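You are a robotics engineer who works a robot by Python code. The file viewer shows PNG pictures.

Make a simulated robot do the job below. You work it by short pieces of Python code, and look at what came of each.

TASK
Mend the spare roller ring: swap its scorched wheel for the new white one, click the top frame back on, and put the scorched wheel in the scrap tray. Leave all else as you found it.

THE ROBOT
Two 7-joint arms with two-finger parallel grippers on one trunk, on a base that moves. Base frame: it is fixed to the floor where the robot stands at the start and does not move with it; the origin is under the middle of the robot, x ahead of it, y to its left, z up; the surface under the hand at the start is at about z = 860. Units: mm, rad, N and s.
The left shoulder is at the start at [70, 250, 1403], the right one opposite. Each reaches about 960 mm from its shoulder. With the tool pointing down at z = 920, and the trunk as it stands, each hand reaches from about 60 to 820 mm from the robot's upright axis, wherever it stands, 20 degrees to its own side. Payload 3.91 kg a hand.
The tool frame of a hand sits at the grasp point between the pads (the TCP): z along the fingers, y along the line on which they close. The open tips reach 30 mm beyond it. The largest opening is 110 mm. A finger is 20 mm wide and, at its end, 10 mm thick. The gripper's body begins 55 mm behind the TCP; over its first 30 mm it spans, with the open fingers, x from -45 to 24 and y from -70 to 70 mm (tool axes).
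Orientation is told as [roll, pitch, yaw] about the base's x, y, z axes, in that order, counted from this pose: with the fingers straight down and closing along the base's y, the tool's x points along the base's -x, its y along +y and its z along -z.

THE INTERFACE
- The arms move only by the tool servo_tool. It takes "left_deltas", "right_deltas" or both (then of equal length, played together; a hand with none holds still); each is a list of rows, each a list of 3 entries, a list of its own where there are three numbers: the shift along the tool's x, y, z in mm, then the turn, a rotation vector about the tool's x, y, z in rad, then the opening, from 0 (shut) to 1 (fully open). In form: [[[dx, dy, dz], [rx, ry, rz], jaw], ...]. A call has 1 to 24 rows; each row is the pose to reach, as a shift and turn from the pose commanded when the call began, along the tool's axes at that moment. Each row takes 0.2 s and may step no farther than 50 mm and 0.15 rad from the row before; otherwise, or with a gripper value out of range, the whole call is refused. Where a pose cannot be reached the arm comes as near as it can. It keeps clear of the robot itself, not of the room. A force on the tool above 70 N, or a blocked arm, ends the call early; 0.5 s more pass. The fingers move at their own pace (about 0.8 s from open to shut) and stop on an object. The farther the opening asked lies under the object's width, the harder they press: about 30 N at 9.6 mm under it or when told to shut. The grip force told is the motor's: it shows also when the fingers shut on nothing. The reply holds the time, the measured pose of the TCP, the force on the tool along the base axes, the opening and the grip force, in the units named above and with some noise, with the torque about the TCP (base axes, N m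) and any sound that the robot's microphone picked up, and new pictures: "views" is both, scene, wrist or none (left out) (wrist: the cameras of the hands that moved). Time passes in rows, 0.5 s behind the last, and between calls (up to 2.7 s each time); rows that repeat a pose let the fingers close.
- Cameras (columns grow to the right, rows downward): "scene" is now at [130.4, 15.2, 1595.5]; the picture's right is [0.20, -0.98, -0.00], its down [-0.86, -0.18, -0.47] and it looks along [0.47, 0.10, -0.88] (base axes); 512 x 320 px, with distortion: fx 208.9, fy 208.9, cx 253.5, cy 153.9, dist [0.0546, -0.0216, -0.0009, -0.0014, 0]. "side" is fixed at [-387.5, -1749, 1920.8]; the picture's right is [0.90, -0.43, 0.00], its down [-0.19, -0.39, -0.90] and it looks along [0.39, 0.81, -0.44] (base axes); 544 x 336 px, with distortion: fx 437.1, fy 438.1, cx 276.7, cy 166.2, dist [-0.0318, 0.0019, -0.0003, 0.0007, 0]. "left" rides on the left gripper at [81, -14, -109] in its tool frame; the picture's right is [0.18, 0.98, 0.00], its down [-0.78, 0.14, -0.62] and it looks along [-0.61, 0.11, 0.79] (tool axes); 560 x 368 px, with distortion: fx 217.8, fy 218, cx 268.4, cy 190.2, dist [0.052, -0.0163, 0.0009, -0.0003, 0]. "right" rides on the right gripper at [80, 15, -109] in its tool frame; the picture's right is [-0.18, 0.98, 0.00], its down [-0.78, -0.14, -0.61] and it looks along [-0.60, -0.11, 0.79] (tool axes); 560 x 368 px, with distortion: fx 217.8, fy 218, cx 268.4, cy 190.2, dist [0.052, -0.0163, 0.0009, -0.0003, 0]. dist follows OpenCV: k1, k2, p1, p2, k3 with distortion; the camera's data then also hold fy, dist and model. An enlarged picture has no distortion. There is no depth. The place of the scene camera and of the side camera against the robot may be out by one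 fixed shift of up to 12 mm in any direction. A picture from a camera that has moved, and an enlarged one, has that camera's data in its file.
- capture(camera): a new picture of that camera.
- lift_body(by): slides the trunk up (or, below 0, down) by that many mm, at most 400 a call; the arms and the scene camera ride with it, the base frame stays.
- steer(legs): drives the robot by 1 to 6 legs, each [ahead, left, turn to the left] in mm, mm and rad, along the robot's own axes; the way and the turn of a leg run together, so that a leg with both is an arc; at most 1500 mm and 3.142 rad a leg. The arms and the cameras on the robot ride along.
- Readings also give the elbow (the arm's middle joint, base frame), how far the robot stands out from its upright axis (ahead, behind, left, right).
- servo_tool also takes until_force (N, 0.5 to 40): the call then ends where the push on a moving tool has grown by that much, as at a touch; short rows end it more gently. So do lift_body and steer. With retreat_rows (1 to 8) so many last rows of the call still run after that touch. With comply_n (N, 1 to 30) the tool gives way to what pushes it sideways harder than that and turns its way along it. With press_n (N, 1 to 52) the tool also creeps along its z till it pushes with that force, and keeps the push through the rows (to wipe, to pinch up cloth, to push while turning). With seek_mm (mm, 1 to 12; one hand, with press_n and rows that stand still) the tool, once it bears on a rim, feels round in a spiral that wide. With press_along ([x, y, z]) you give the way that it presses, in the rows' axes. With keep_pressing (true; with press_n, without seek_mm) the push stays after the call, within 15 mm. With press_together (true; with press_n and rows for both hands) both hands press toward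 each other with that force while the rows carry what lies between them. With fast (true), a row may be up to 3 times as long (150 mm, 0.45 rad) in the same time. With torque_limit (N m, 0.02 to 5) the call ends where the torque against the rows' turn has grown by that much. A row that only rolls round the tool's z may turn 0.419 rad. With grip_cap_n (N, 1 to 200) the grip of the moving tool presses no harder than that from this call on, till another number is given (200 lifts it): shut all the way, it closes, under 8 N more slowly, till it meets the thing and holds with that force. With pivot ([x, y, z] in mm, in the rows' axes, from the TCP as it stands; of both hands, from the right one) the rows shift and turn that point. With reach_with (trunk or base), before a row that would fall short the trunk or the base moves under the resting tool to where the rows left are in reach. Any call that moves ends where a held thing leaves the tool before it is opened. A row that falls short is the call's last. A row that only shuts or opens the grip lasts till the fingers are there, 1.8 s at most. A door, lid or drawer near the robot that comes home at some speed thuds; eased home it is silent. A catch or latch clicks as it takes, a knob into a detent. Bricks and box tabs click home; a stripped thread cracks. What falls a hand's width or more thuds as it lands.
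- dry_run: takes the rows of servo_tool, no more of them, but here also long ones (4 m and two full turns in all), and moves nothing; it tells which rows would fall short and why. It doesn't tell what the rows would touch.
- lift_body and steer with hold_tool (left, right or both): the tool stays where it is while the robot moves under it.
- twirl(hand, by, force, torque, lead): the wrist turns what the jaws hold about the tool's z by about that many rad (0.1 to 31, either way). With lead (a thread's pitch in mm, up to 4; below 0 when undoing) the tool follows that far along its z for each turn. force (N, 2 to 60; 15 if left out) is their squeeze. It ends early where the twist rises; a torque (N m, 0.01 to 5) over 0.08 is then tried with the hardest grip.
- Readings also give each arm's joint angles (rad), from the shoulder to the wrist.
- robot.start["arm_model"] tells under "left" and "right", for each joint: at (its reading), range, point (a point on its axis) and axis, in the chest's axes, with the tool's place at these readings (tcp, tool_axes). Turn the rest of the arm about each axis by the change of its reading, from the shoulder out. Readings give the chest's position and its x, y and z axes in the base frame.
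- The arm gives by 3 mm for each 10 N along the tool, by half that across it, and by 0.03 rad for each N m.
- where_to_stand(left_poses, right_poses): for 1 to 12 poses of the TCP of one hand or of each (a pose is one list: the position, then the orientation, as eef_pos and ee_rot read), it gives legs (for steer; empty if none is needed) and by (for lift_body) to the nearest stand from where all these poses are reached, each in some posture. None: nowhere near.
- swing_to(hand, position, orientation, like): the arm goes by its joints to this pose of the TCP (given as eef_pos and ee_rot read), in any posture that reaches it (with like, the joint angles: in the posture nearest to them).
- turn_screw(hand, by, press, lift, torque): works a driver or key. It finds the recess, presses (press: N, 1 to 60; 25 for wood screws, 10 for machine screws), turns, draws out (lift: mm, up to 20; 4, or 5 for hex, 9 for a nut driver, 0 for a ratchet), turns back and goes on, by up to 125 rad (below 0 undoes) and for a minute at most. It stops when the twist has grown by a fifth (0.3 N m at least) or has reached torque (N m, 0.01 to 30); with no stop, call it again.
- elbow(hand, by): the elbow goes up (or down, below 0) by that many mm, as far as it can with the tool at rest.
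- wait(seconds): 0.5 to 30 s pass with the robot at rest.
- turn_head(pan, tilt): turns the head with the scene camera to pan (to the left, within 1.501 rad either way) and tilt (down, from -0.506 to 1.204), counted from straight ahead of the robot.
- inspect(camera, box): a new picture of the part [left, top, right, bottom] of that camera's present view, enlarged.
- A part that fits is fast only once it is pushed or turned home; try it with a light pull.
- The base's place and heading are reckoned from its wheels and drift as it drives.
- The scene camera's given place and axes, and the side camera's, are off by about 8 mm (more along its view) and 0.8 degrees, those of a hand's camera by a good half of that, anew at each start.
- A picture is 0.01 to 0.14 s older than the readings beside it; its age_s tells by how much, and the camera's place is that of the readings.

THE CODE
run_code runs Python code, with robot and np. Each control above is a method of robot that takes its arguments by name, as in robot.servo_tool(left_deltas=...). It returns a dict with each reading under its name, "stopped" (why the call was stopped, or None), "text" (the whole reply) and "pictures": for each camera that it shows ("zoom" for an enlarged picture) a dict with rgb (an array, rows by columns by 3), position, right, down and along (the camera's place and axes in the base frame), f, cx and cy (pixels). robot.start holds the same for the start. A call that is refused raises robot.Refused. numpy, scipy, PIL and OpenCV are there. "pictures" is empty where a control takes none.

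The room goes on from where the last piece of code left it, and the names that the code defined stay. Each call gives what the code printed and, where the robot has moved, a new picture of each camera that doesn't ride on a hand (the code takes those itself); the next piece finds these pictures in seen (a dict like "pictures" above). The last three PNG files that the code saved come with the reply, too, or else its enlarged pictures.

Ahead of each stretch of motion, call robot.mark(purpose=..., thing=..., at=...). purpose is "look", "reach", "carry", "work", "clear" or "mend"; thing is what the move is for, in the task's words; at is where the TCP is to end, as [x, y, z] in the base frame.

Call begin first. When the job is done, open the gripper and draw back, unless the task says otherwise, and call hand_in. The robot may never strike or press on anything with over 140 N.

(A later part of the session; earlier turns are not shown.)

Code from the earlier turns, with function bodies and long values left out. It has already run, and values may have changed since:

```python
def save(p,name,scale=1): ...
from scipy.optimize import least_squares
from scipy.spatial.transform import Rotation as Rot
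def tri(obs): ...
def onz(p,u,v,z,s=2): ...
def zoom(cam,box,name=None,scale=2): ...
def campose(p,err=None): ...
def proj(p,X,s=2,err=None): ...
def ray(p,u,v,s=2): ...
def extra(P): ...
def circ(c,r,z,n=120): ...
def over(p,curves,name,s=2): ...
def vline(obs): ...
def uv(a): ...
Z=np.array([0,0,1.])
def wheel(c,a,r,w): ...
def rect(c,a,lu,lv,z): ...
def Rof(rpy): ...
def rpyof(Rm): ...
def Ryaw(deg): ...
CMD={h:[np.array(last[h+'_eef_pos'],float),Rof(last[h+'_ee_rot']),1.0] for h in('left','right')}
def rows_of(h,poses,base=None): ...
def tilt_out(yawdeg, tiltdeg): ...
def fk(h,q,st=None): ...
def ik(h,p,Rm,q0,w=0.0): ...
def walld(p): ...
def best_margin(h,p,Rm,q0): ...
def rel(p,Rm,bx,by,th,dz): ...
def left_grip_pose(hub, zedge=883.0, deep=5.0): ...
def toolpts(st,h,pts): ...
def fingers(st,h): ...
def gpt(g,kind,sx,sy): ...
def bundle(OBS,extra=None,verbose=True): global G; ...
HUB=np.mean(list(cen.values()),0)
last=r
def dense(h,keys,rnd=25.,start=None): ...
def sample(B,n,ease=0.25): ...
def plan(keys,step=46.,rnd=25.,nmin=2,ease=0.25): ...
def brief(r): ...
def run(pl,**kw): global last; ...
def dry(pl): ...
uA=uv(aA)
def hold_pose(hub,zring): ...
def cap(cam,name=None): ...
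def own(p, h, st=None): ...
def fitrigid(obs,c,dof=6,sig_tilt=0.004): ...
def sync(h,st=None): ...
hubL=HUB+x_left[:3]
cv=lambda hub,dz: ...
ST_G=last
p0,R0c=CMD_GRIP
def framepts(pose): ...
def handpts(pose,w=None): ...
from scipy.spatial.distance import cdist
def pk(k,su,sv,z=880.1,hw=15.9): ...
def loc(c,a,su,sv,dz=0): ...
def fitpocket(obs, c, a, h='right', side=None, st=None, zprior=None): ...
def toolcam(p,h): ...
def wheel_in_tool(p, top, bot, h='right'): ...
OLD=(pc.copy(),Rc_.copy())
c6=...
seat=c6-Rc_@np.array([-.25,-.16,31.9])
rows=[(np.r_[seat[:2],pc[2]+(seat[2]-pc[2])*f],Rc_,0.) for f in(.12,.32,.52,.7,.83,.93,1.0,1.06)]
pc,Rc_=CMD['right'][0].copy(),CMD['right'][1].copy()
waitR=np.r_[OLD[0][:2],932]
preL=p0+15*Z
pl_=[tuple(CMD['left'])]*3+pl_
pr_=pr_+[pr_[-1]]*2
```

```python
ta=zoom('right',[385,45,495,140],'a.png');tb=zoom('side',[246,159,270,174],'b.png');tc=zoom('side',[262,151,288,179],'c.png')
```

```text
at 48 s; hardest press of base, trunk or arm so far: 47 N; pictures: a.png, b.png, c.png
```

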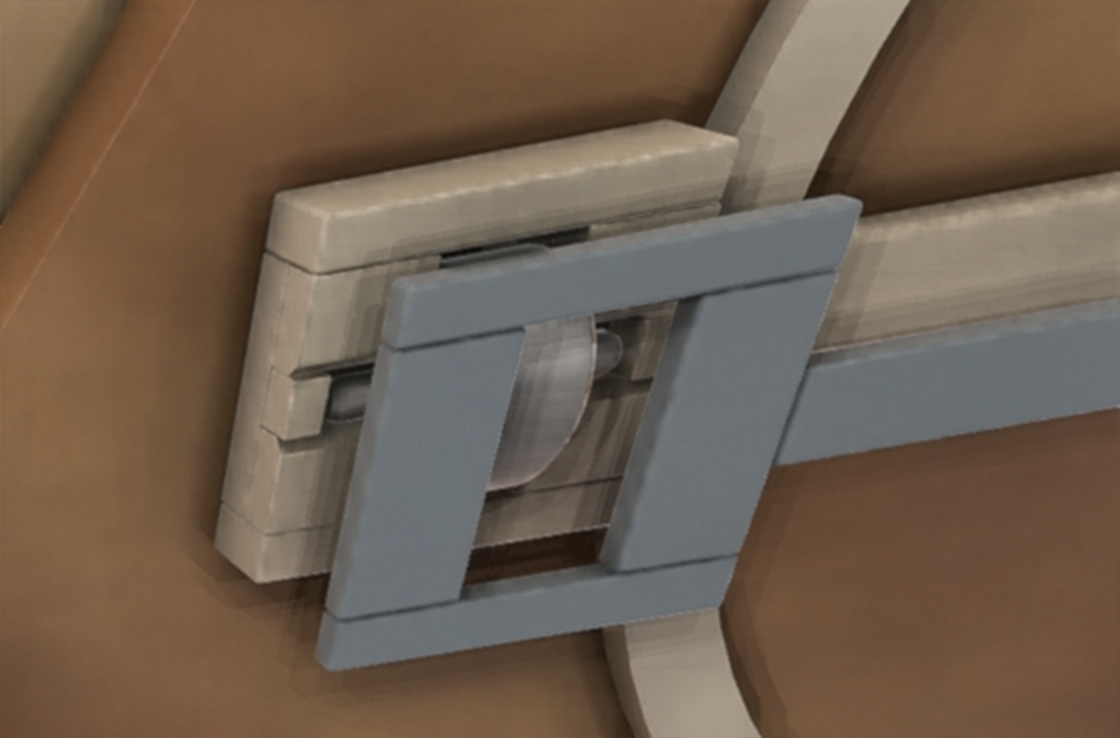

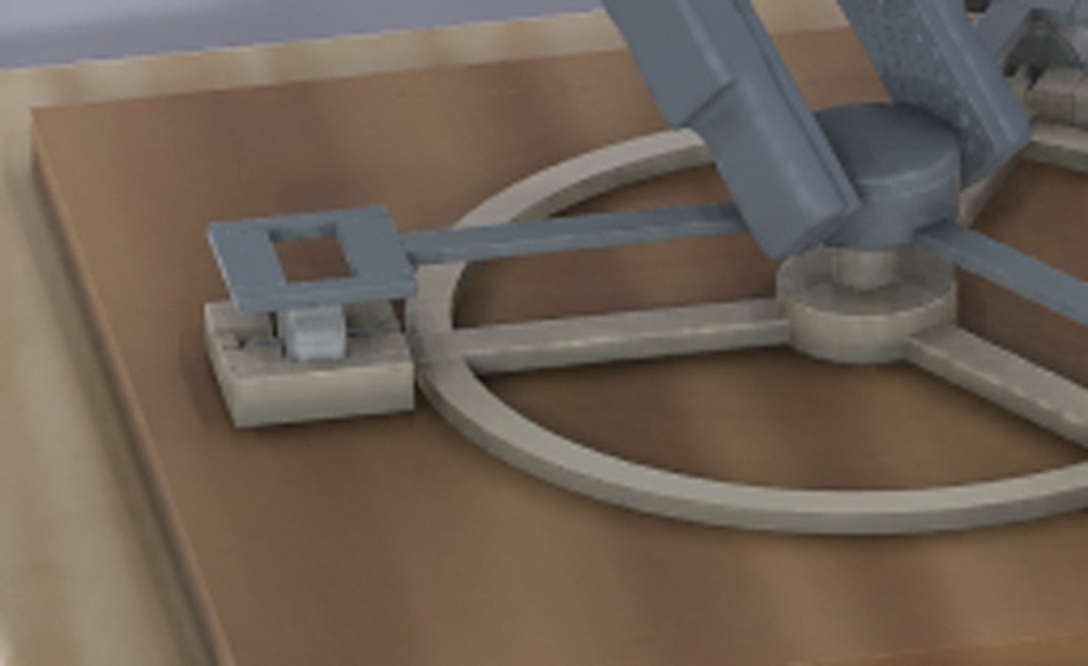

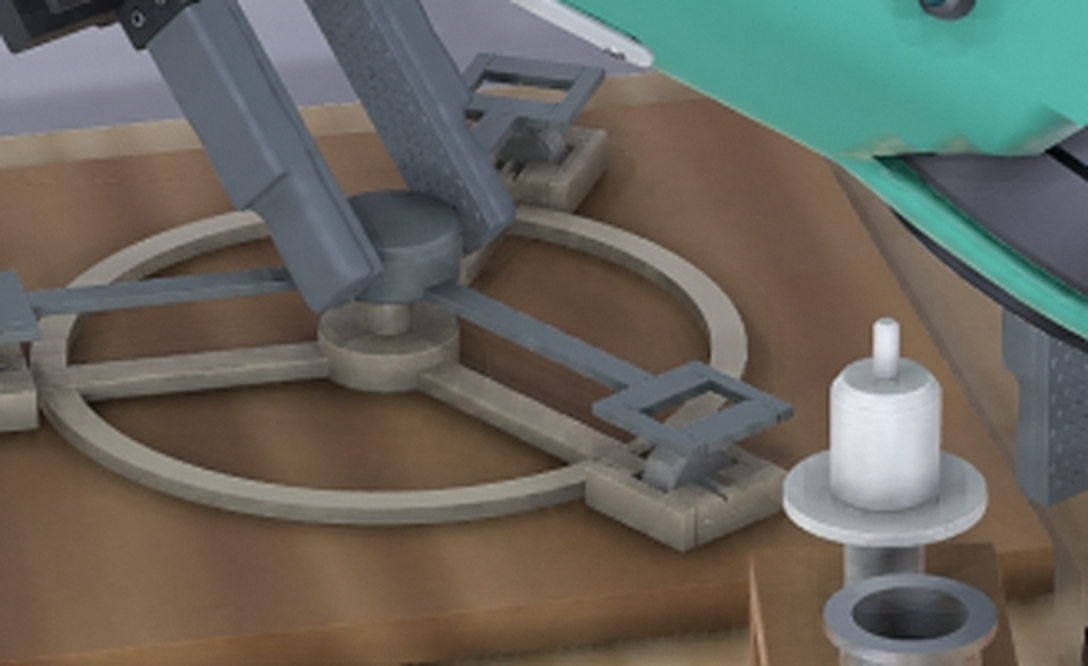

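```python
td=zoom('scene',[195,125,262,182],'a.png');te=zoom('left',[255,20,325,95],'b.png');tf=zoom('left',[140,160,320,215],'c.png')
```

```text
at 48 s; hardest press of base, trunk or arm so far: 47 N; pictures: a.png, b.png, c.png
```

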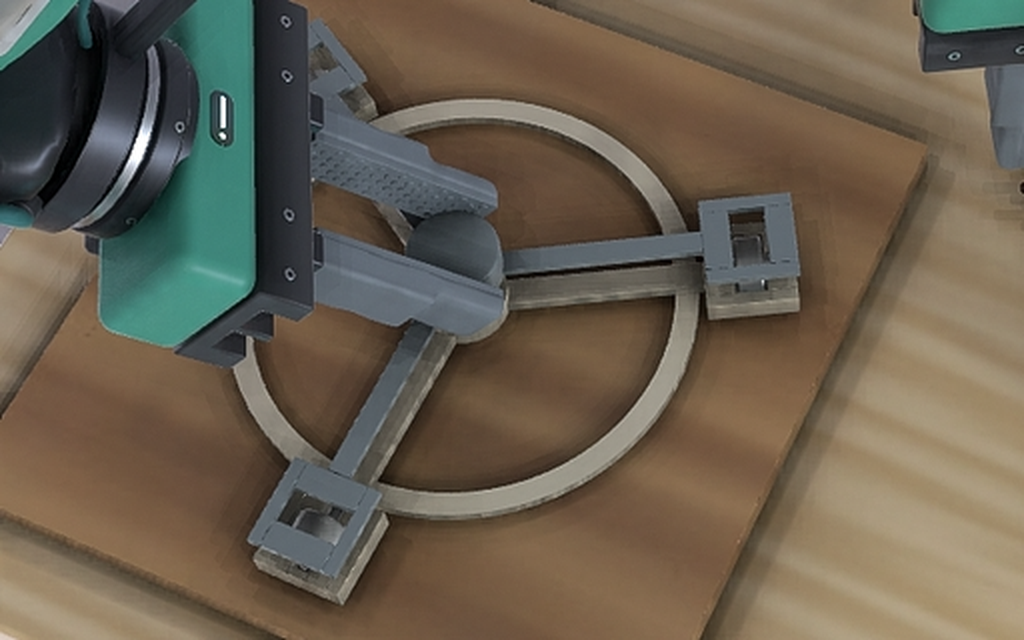

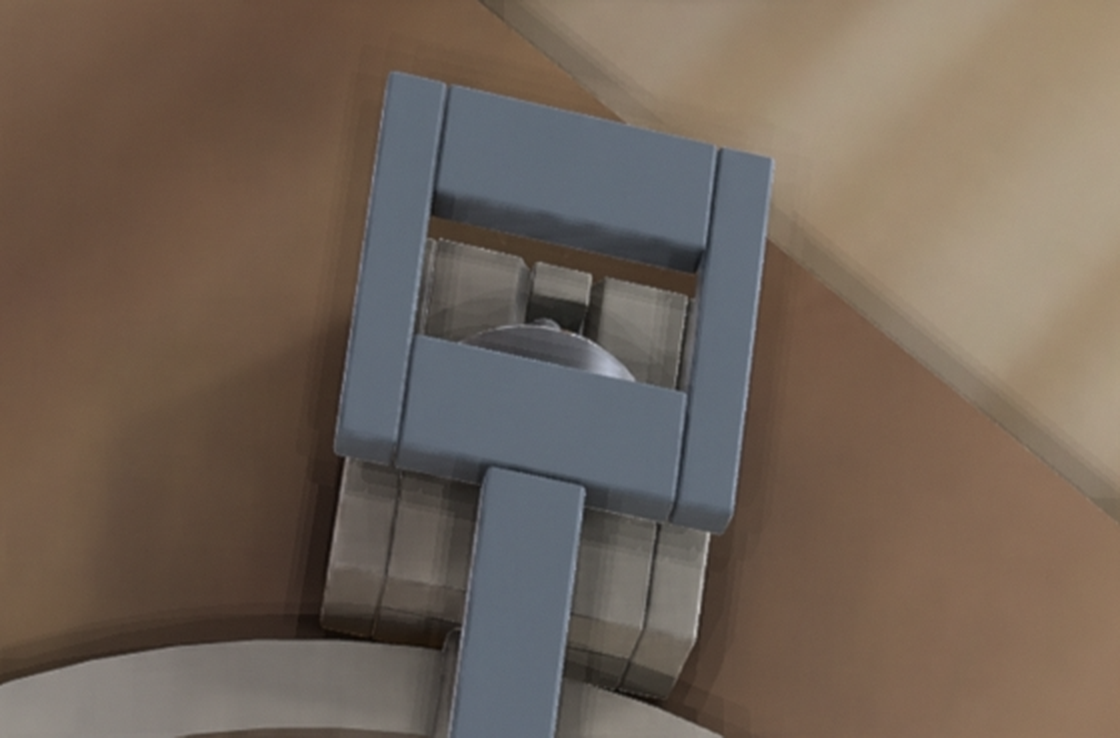

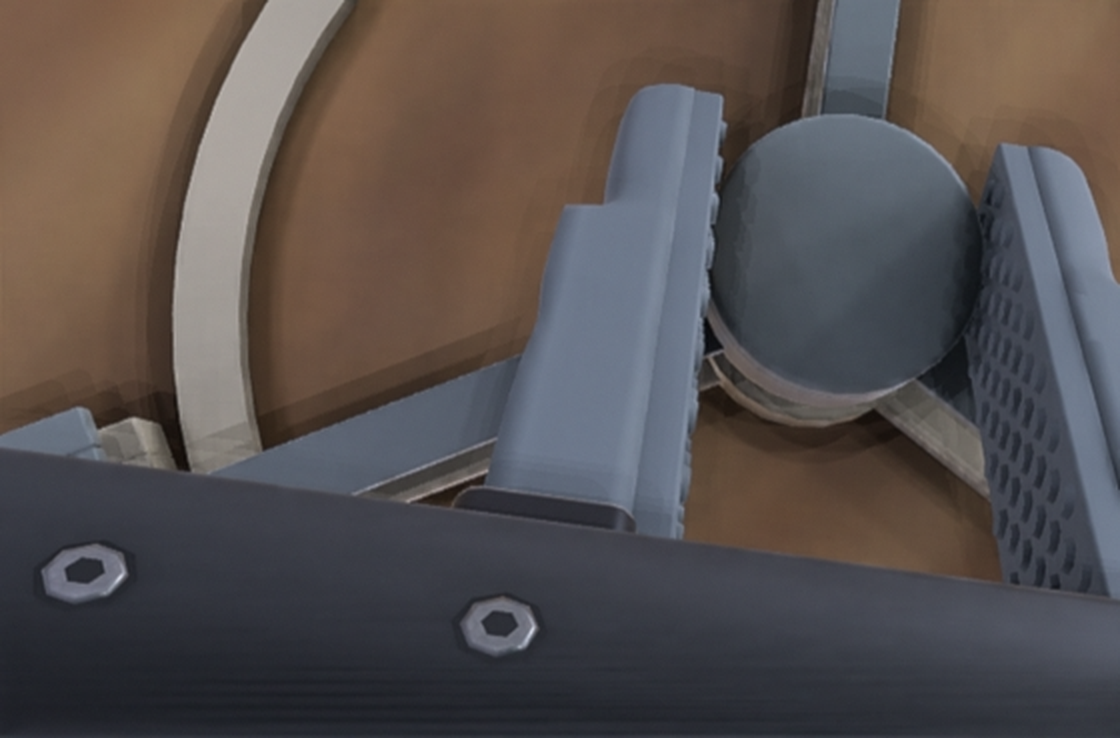

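```python
ZT,ZP,ZB=882.5,880.1,870.7
def fitpair(obs,lift0=14):
    keys=sorted({o[0] for o in obs})
    c=np.r_[HUB[:2],ZT]
    def f(x):
        r=[]
        for key,p,b,k,su,sv,z,u,v in obs:
            X=pk(k,su,sv,z)
            if b=='T': X=Rot.from_rotvec(x[3:6]).apply(X-c)+c+x[:3]
            i=keys.index(key);e=x[6+6*i:12+6*i]
            X=Rot.from_rotvec(e[3:]).apply(X-c)+c+e[:3]
            r.append((proj(p,X)-[u,v])/2)
        return np.r_[np.concatenate(r),x[6:]/np.tile([2,2,2,.005,.005,.005],len(keys))]
    x0=np.zeros(6+6*len(keys));x0[2]=lift0
    s=least_squares(f,x0,loss='soft_l1',f_scale=1.5,x_scale='jac')
    sd=np.sqrt(np.diag(np.linalg.inv(s.jac.T@s.jac)))[:6]
    print('top vs seat: shift',s.x[:3],'rot deg',np.degrees(s.x[3:6]),'sd',sd[:3],np.degrees(sd[3:]))
    print((s.fun[:2*len(obs)]*2).round().reshape(-1,2).astype(int).tolist());return s.x[:6]
def O(key,p,L): return [(key,p)+l for l in L]
obs=O('r',own(ta,'right'),[('B',0,1,-1,ZP,328,213),('B',0,-1,-1,ZP,740,139),('B',0,1,1,ZP,258,583),('B',0,1,-1,ZB,275,192),('B',0,-1,-1,ZB,666,118),('B',0,1,1,ZB,214,543),('T',0,1,-1,ZT,410,288),('T',0,-1,-1,ZT,863,202),('T',0,-1,1,ZT,722,604),('T',0,1,1,ZT,331,671)])
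obs+=O('s',tb,[('T',2,1,-1,ZT,208,223),('T',2,-1,-1,ZT,388,207),('T',2,-1,1,ZT,417,279),('T',2,1,1,ZT,238,295),('B',2,1,-1,ZP,204,304),('B',2,1,1,ZP,234,378),('B',2,-1,1,ZP,413,361),('B',2,1,1,ZB,237,428),('B',2,-1,1,ZB,415,409)])
obs+=O('s',tc,[('T',0,-1,-1,ZT,593,404),('T',0,-1,1,ZT,693,360),('T',0,1,1,ZT,793,406),('T',0,1,-1,ZT,692,448),('B',0,-1,-1,ZP,585,465),('B',0,1,-1,ZP,687,511),('B',0,1,-1,ZB,684,552),('B',0,-1,-1,ZB,585,505),('T',1,1,1,ZT,479,53),('T',1,1,-1,ZT,606,67),('T',1,-1,-1,ZT,569,118),('B',1,1,-1,ZP,607,130),('B',1,-1,-1,ZP,567,182)])
obs+=O('c',td,[('T',0,-1,1,ZT,698,200),('T',0,1,1,ZT,790,192),('T',0,1,-1,ZT,800,271),('T',0,-1,-1,ZT,705,279),('B',0,-1,-1,ZB,708,320),('B',0,1,-1,ZB,800,312),('T',2,-1,-1,ZT,295,458),('T',2,-1,1,ZT,379,490),('T',2,1,1,ZT,334,576),('T',2,1,-1,ZT,248,541),('B',2,1,1,ZB,342,605),('B',2,-1,1,ZB,389,523),('B',2,1,-1,ZB,256,568)])
obs+=O('l',own(te,'left'),[('T',0,1,1,ZT,389,71),('T',0,1,-1,ZT,775,158),('T',0,-1,-1,ZT,733,515),('T',0,-1,1,ZT,336,433),('B',0,-1,1,ZP,326,567),('B',0,-1,-1,ZP,697,642),('B',0,-1,1,ZB,320,628),('B',0,-1,-1,ZB,667,700)])
obs+=O('l',own(tf,'left'),[('T',1,-1,-1,ZT,80,407),('B',1,-1,-1,ZP,131,417)])
xT=fitpair(obs)
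```

```text
top vs seat: shift [ 0.82 -0.31 13.45] rot deg [0.11 0.18 0.62] sd [0.15 0.12 0.21] [0.13 0.15 0.09]
[[-1, 2], [0, -2], [0, -1], [0, 0], [0, 0], [1, 3], [1, 0], [0, -1], [-1, 0], [-1, -1], [-1, -1], [-3, -3], [0, 1], [-1, 4], [1, -2], [-1, 1], [-1, 0], [-2, -1], [-1, 0], [1, -2], [5, -1], [3, -1], [1, 1], [2, 1], [-3, 2], [0, -1], [2, -1], [0, -1], [1, 1], [-2, 4], [1, -1], [0, 1], [0, 1], [-1, -1], [0, 0], [2, 1], [0, -1], [-1, -2], [-1, -1], [1, 2], [0, 0], [-2, -2], [0, 1], [0, 1], [2, 1], [2, 0], [-1, 0], [-2, 0], [1, -1], [7, -3], [-3, 0], [1, 0], [-2, 2], [-1, 1], [2, 1]]
at 48 s; hardest press of base, trunk or arm so far: 47 N; pictures: none, as the robot has not moved
```

```python
pc,Rc_=CMD['left'][0].copy(),CMD['left'][1].copy()
hubnow=np.r_[hubL[:2],ZT+14]
Q=Rot.from_rotvec(-xT[3:6]*np.array([.7,.7,1])).as_matrix()
pA=hubnow+Q@(pc-hubnow)-np.r_[xT[:2],0];RA=Q@Rc_
rows=[(pA-dz*Z,RA,0.) for dz in(1.5,3.5,5.5,8,10,11.7,13,14,15)]
robot.mark(purpose='carry',thing='top frame',at=(pA-13.45*Z).tolist())
r=run({'left':rows},until_force=5);ST14=last
ta=zoom('right',[385,45,495,140],'a.png');ys=zoom('side',[245,147,295,180],'b.png');yl=zoom('left',[150,0,410,215],'c.png')
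```

```text
t 50.2 stopped: stopped in row 8 (left hand): the force on the tool changed by as much as was asked; the commanded pose now lies on the row's line, as far along as the tool got
left [480.3, 220.1, 910.3] err [1.92 0.02 2.91] rot err [5.62 6.55 1.36] F [0.5, 0.0, -0.1]  T [-0.01, 0.02, -0.02] w 30.6 g 28.1
right [569.6, 13.0, 931.7] err [-1.3  0.1 -0.3] rot err [-3.1   3.22  0.99] F [0.2, -0.7, 0.7]  T [-0.05, 0.01, 0.01] w 26.5 g 0.1
{"left joints allow a turn about the tool's z of": [3.142, -2.793], 'hardest press of base, trunk or arm so far': '47 N', 'stopped in row 8 (left hand)': "the force on the tool changed by as much as was asked; the commanded pose now lies on the row's line, as far along as the tool got"}
at 50 s; hardest press of base, trunk or arm so far: 47 N; pictures: scene, side, a.png, b.png, c.png
```

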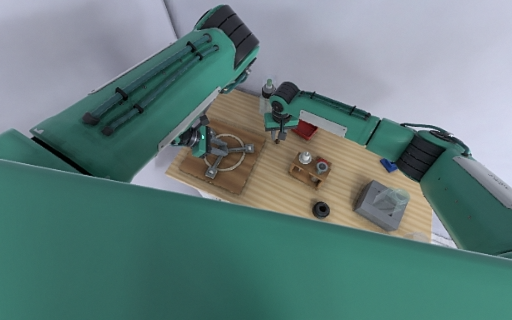

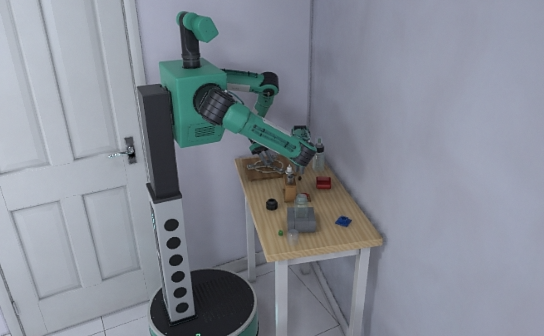

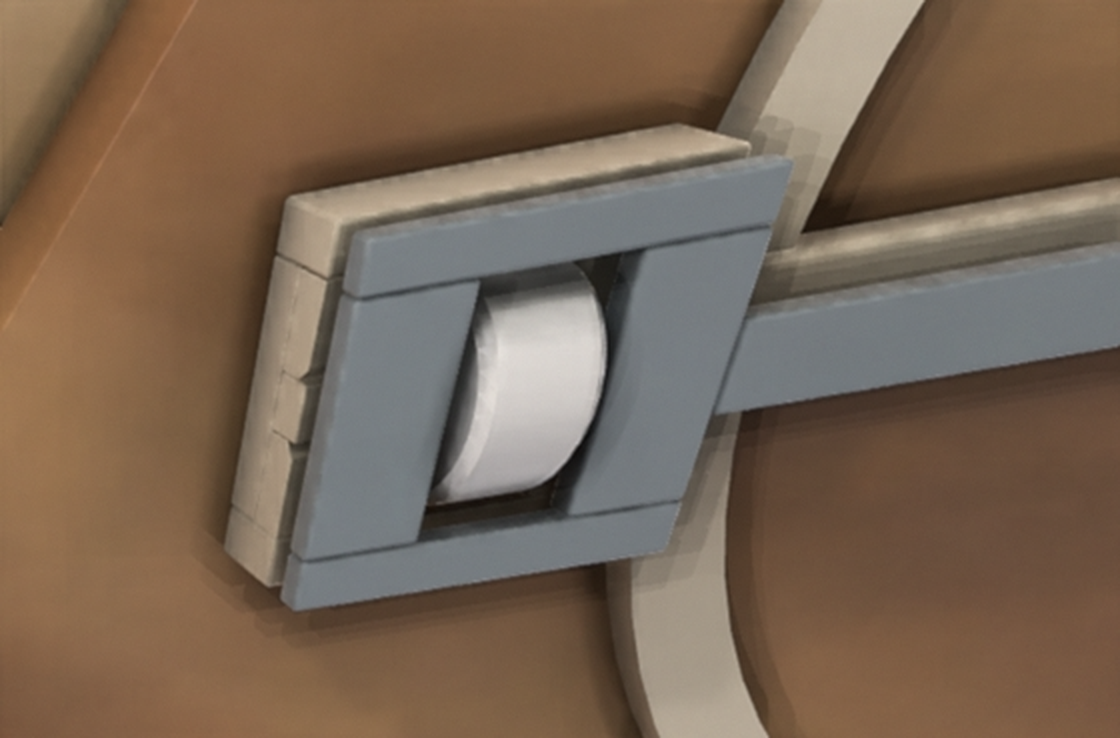

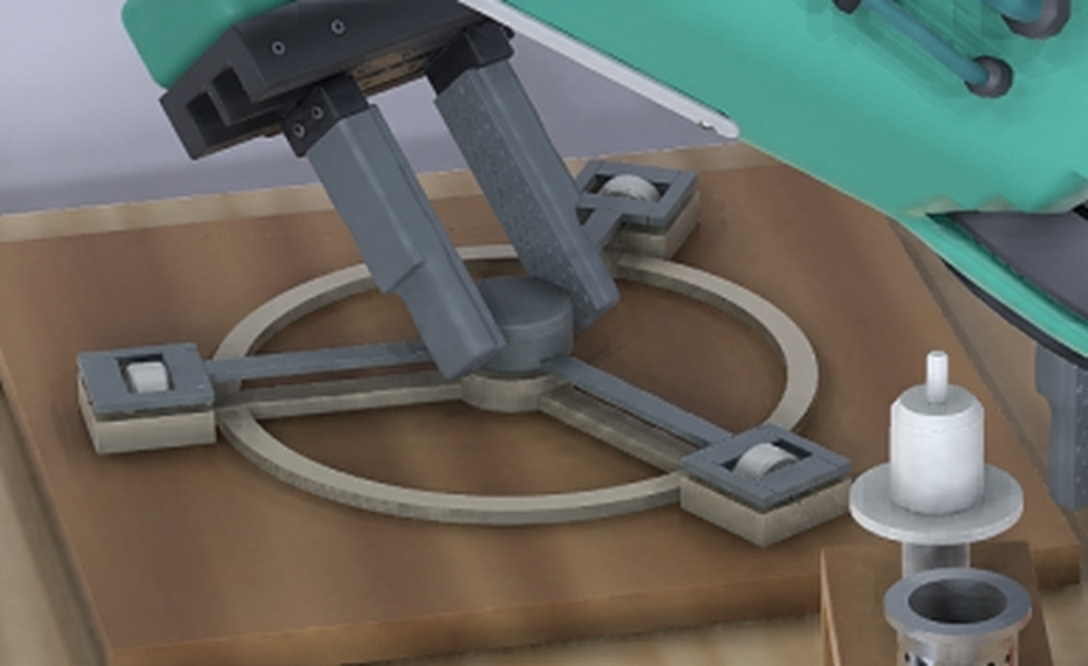

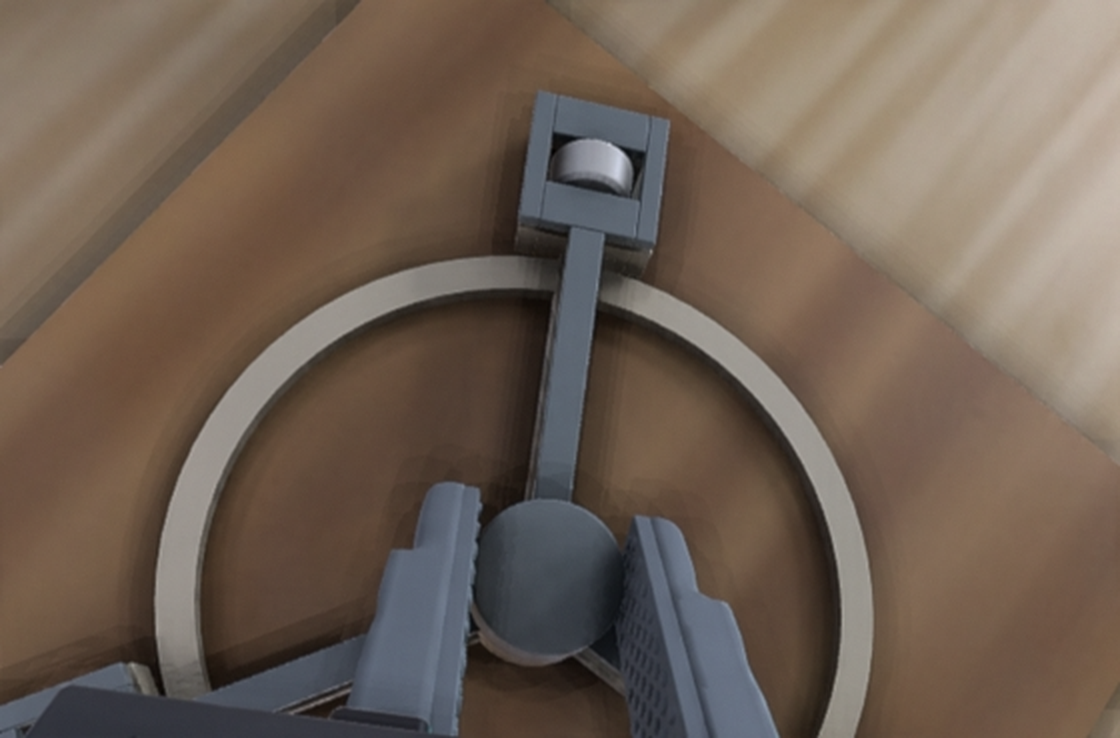

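```python
pc=pA-11.5*Z;CMD['left']=[pc.copy(),RA.copy(),0.]
robot.mark(purpose='work',thing='top frame, clicked on',at=(np.array(last['left_eef_pos'])-2.3*Z).tolist())
r=run({'left':[(pc-dz*Z+0.2*dz*uA,RA,0.) for dz in(1.5,3,4.2,5.4,6.6,7.8,9)]},until_force=26);ST15=last
ta=zoom('right',[385,45,495,140],'a.png');ys=zoom('side',[245,147,295,180],'b.png');yl=zoom('left',[150,0,410,215],'c.png')
```

```text
t 51.9 stopped: None
left [481.0, 221.4, 908.5] err [2.07 3.03 6.61] rot err [-4.23  7.91 -0.91] F [0.3, 3.0, 22.4]  T [-0.32, 0.19, -0.05] w 30.6 g 27.8
right [569.3, 12.8, 932.8] err [-1.6 -0.1  0.8] rot err [-3.1   3.22  0.99] F [0.5, -0.1, -0.4]  T [-0.02, 0.02, 0.0] w 26.5 g 0.0
{"left joints allow a turn about the tool's z of": [3.142, -2.793], 'hardest press of base, trunk or arm so far': '47 N'}
at 52 s; hardest press of base, trunk or arm so far: 47 N; pictures: scene, side, a.png, b.png, c.png
```

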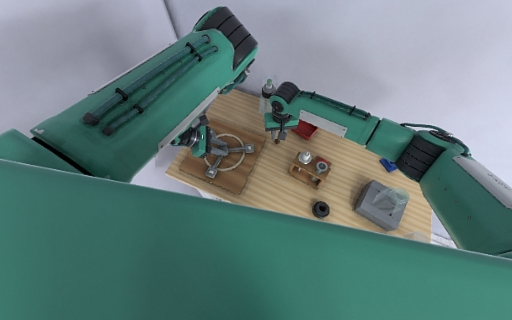

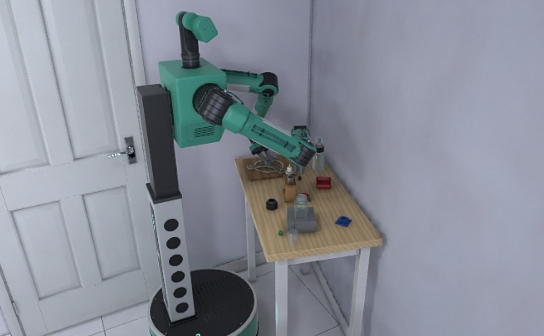

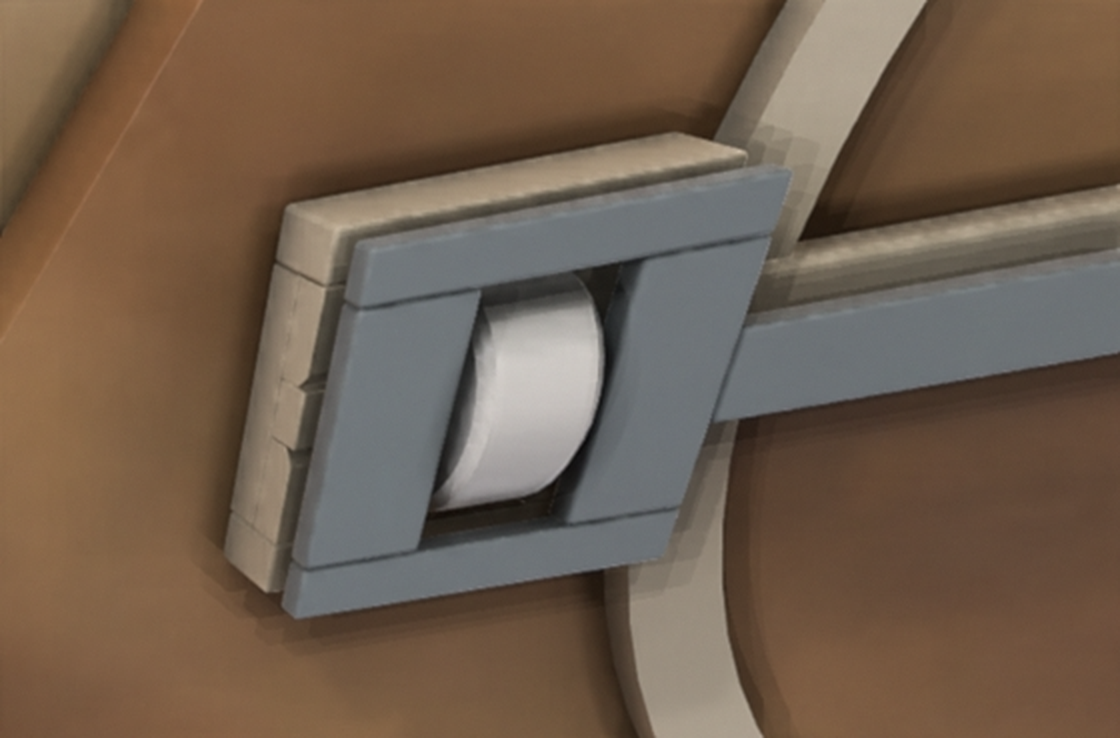

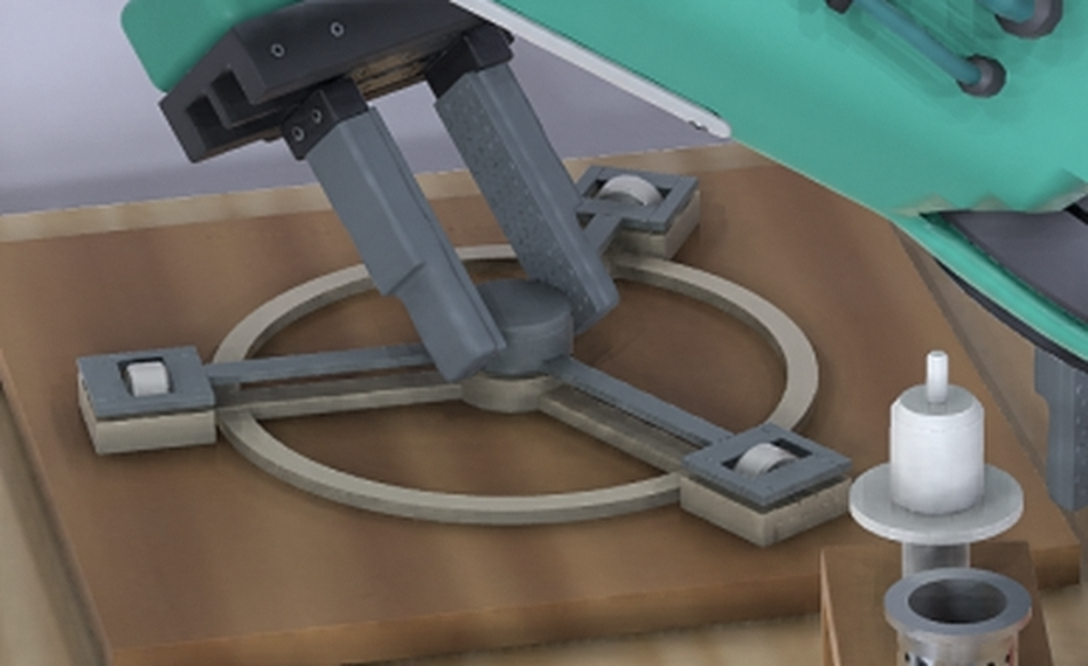

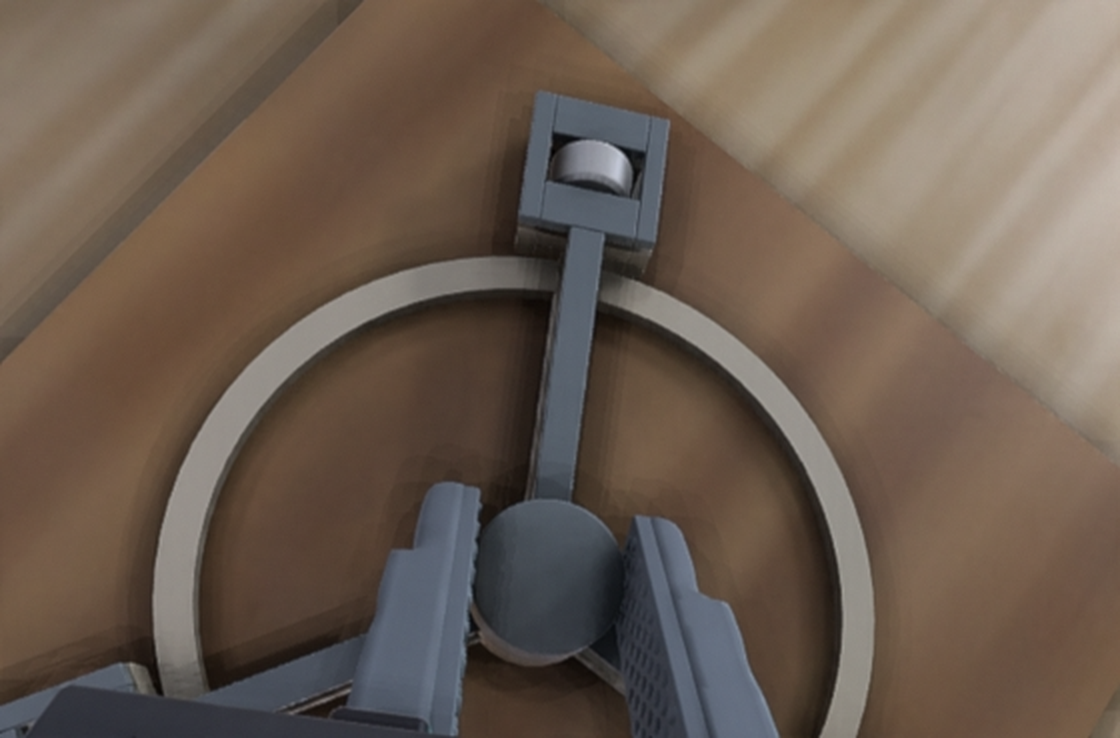

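```python
h1=zoom('side',[262,158,276,168],'a.png');h2=zoom('scene',[215,143,235,160],'b.png');h3=zoom('left',[245,140,310,200],'c.png')
# the hub in the left hand's frame, from the first close view (before the grip) and now
for nm,st,hub in(('at grip',ST_G,hubL),):
    c=toolpts(st,'left',[[-10,15.4,30],[-10,-15.4,30]]);print(nm,c-np.r_[hub[:2],880.1-.26])
obsT=[(own(yl,'left'),pk(0,1,1,ZT),537,91),(own(yl,'left'),pk(0,1,-1,ZT),670,119),(own(yl,'left'),pk(0,-1,-1,ZT),657,242),(own(yl,'left'),pk(0,-1,1,ZT),518,215),(own(yl,'left'),pk(1,-1,-1,ZT),124,663),(own(yl,'left'),np.r_[HUB[:2],893.1],549,575)]
x=fitrigid(obsT,np.r_[HUB[:2],880.1],sig_tilt=.01)
print(toolpts(last,'left',[[-10,15.4,30],[-10,-15.4,30]])-(np.r_[HUB[:2],880.1]+x[:3]))
```

```text
at grip [[-15.16  -6.67  -0.14]
 [ 14.23   2.54  -0.27]]
shift [0.32 0.23 0.04] rot deg [-0.32  0.27 -0.46] res [[1.0, -1.0], [-1.0, 1.0], [-2.0, 0.0], [2.0, -1.0], [-1.0, -0.0], [1.0, 0.0]]
[[-13.87  -5.75   0.24]
 [ 15.57   3.29   0.02]]
at 52 s; hardest press of base, trunk or arm so far: 47 N; pictures: a.png, b.png, c.png
```

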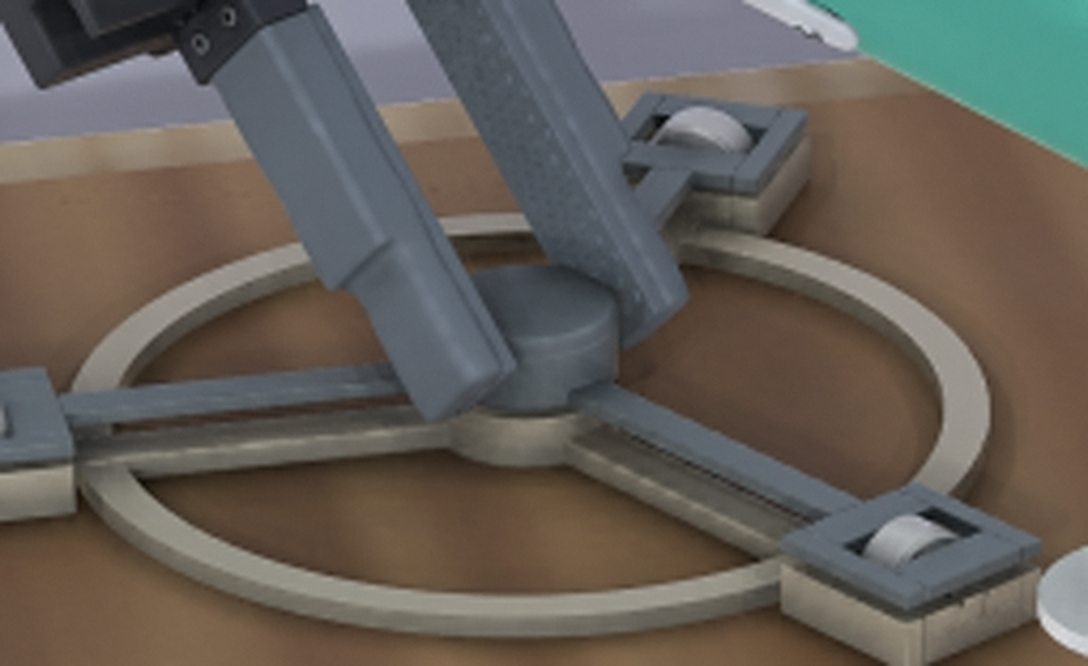

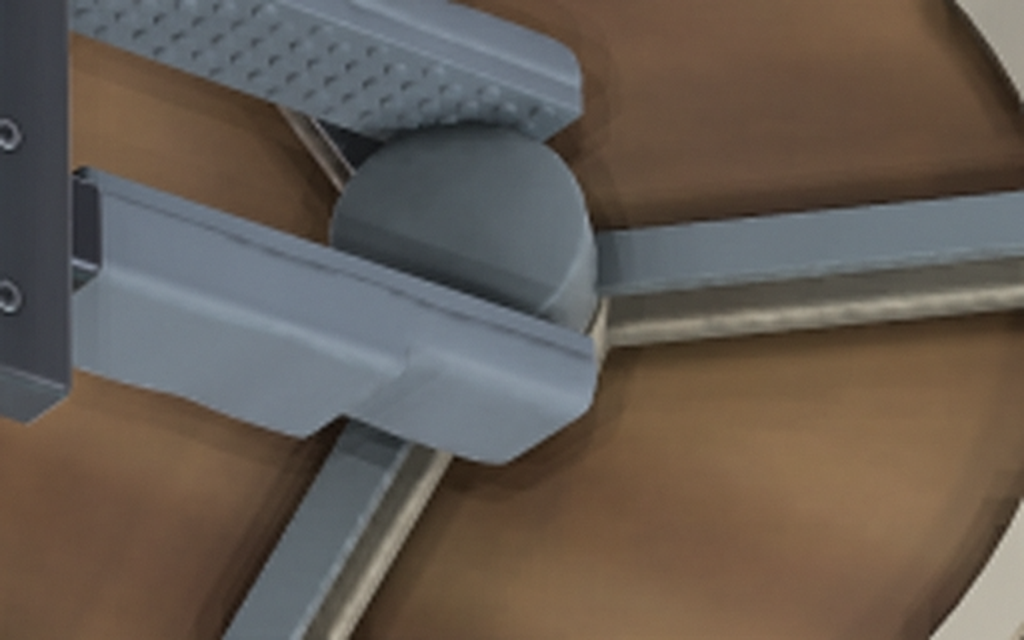

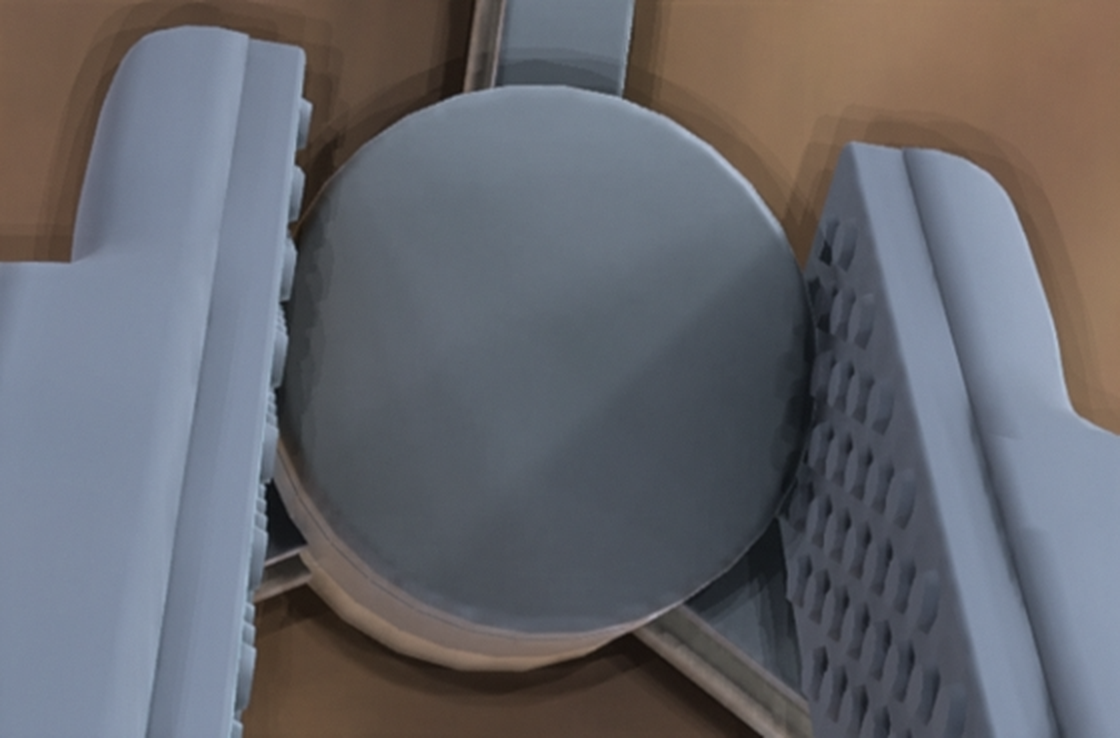

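```python
robot.mark(purpose='mend',thing='top frame, grip moved higher on its hub',at=(np.array(last['left_eef_pos'])+5*Z).tolist())
r=run({'left':[(pc-3*Z+.6*uA,RA,0.),(pc,RA,0.),(pc,RA,.36)]});ST16=last
ta=zoom('right',[385,45,495,140],'a.png');ys=zoom('side',[245,147,295,180],'b.png');h1=zoom('side',[262,158,276,168],'c.png')
```

```text
t 52.7 stopped: None
left [479.9, 219.6, 910.7] err [ 1.52 -0.48 -0.19] rot err [2.98 4.98 0.06] F [-0.2, 0.2, -0.5]  T [-0.02, 0.02, -0.02] w 39.6 g 0.1
right [570.6, 12.2, 932.5] err [-0.3 -0.7  0.5] rot err [-4.06  2.92  0.99] F [-0.5, 0.5, 0.5]  T [-0.01, 0.03, 0.01] w 26.5 g 0.0
{"left joints allow a turn about the tool's z of": [3.142, -2.793], 'hardest press of base, trunk or arm so far': '47 N'}
at 53 s; hardest press of base, trunk or arm so far: 47 N; pictures: scene, side, a.png, b.png, c.png
```

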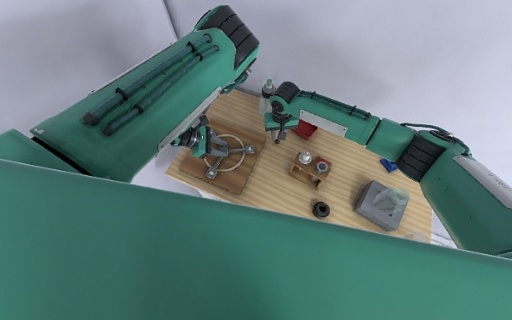

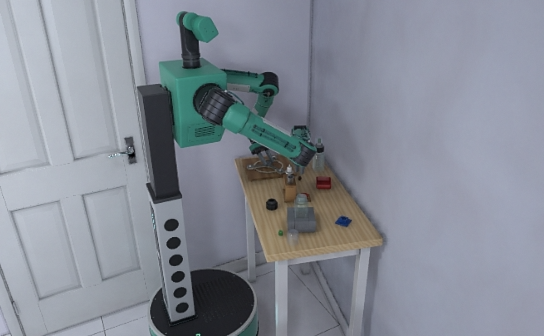

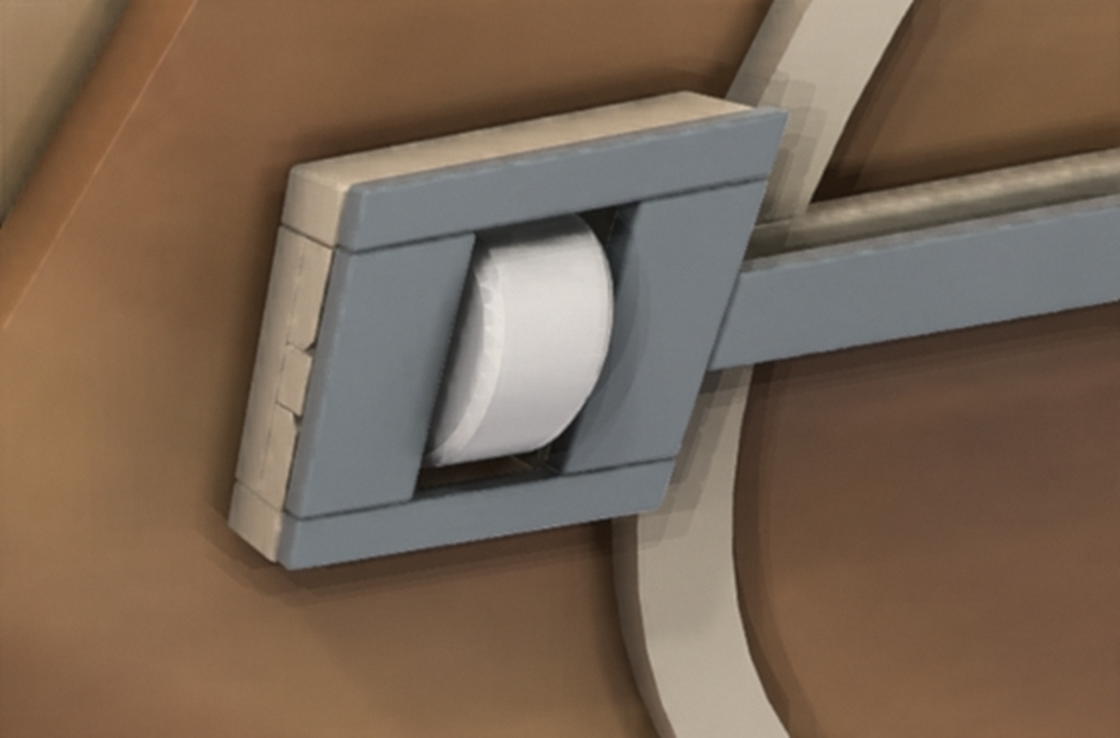

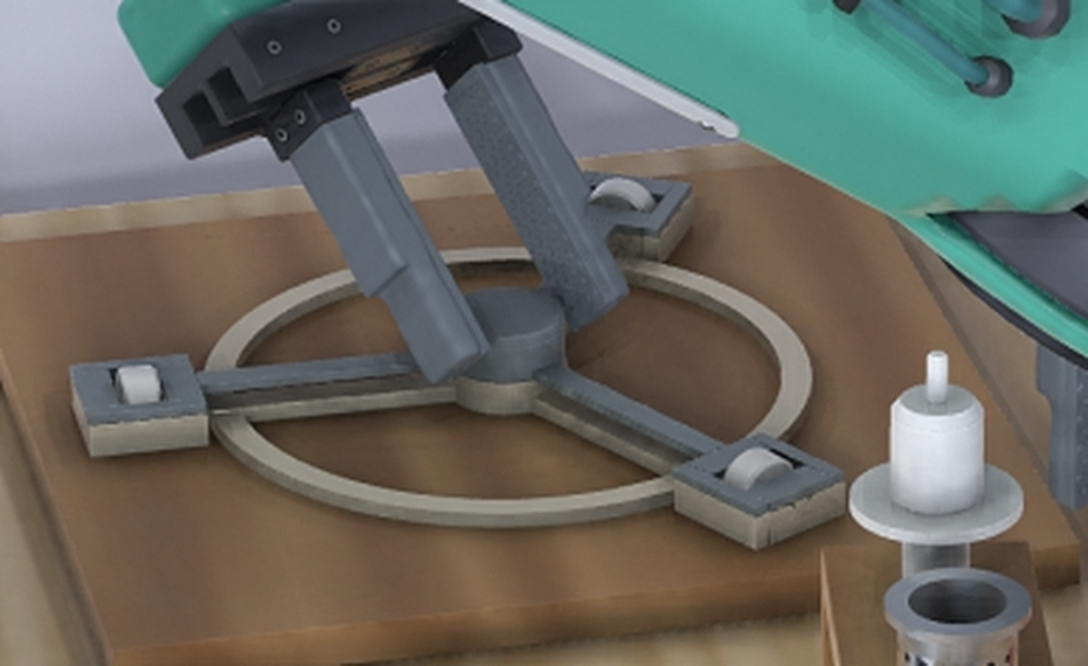

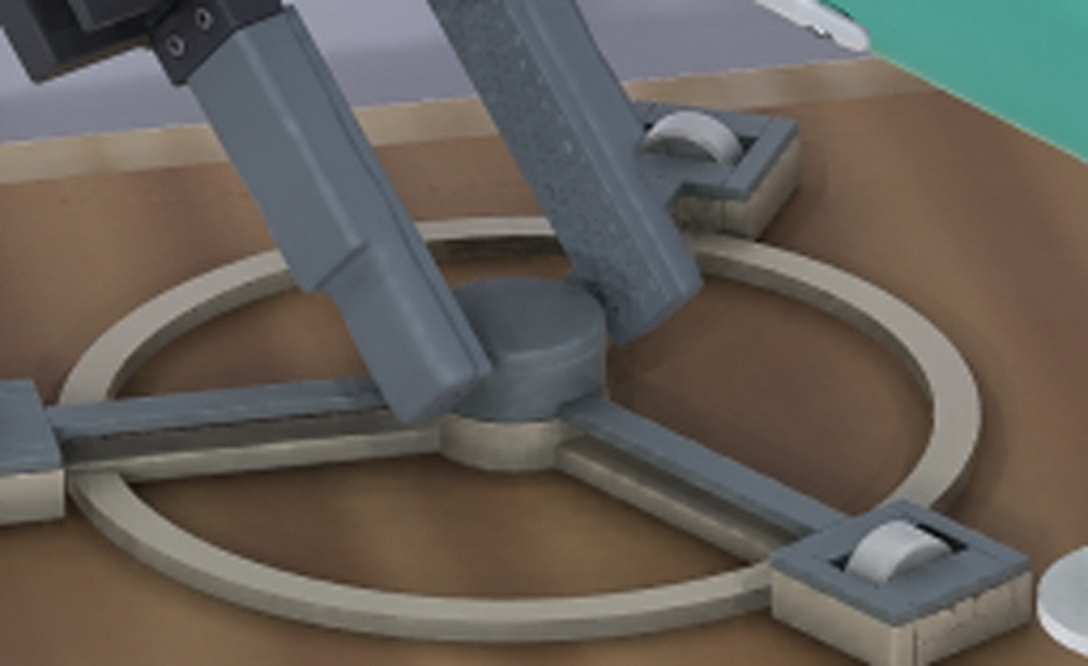

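```python
yl=zoom('left',[150,0,410,215]);over(own(yl,'left'),[circ(hubL,16,893),circ(hubL,74,874.5),circ(hubL,82,874.5)],'a.png');te=zoom('left',[255,15,335,90],'b.png');td=zoom('scene',[195,125,262,182],'c.png')
```

```text
at 53 s; hardest press of base, trunk or arm so far: 47 N; pictures: a.png, b.png, c.png
```

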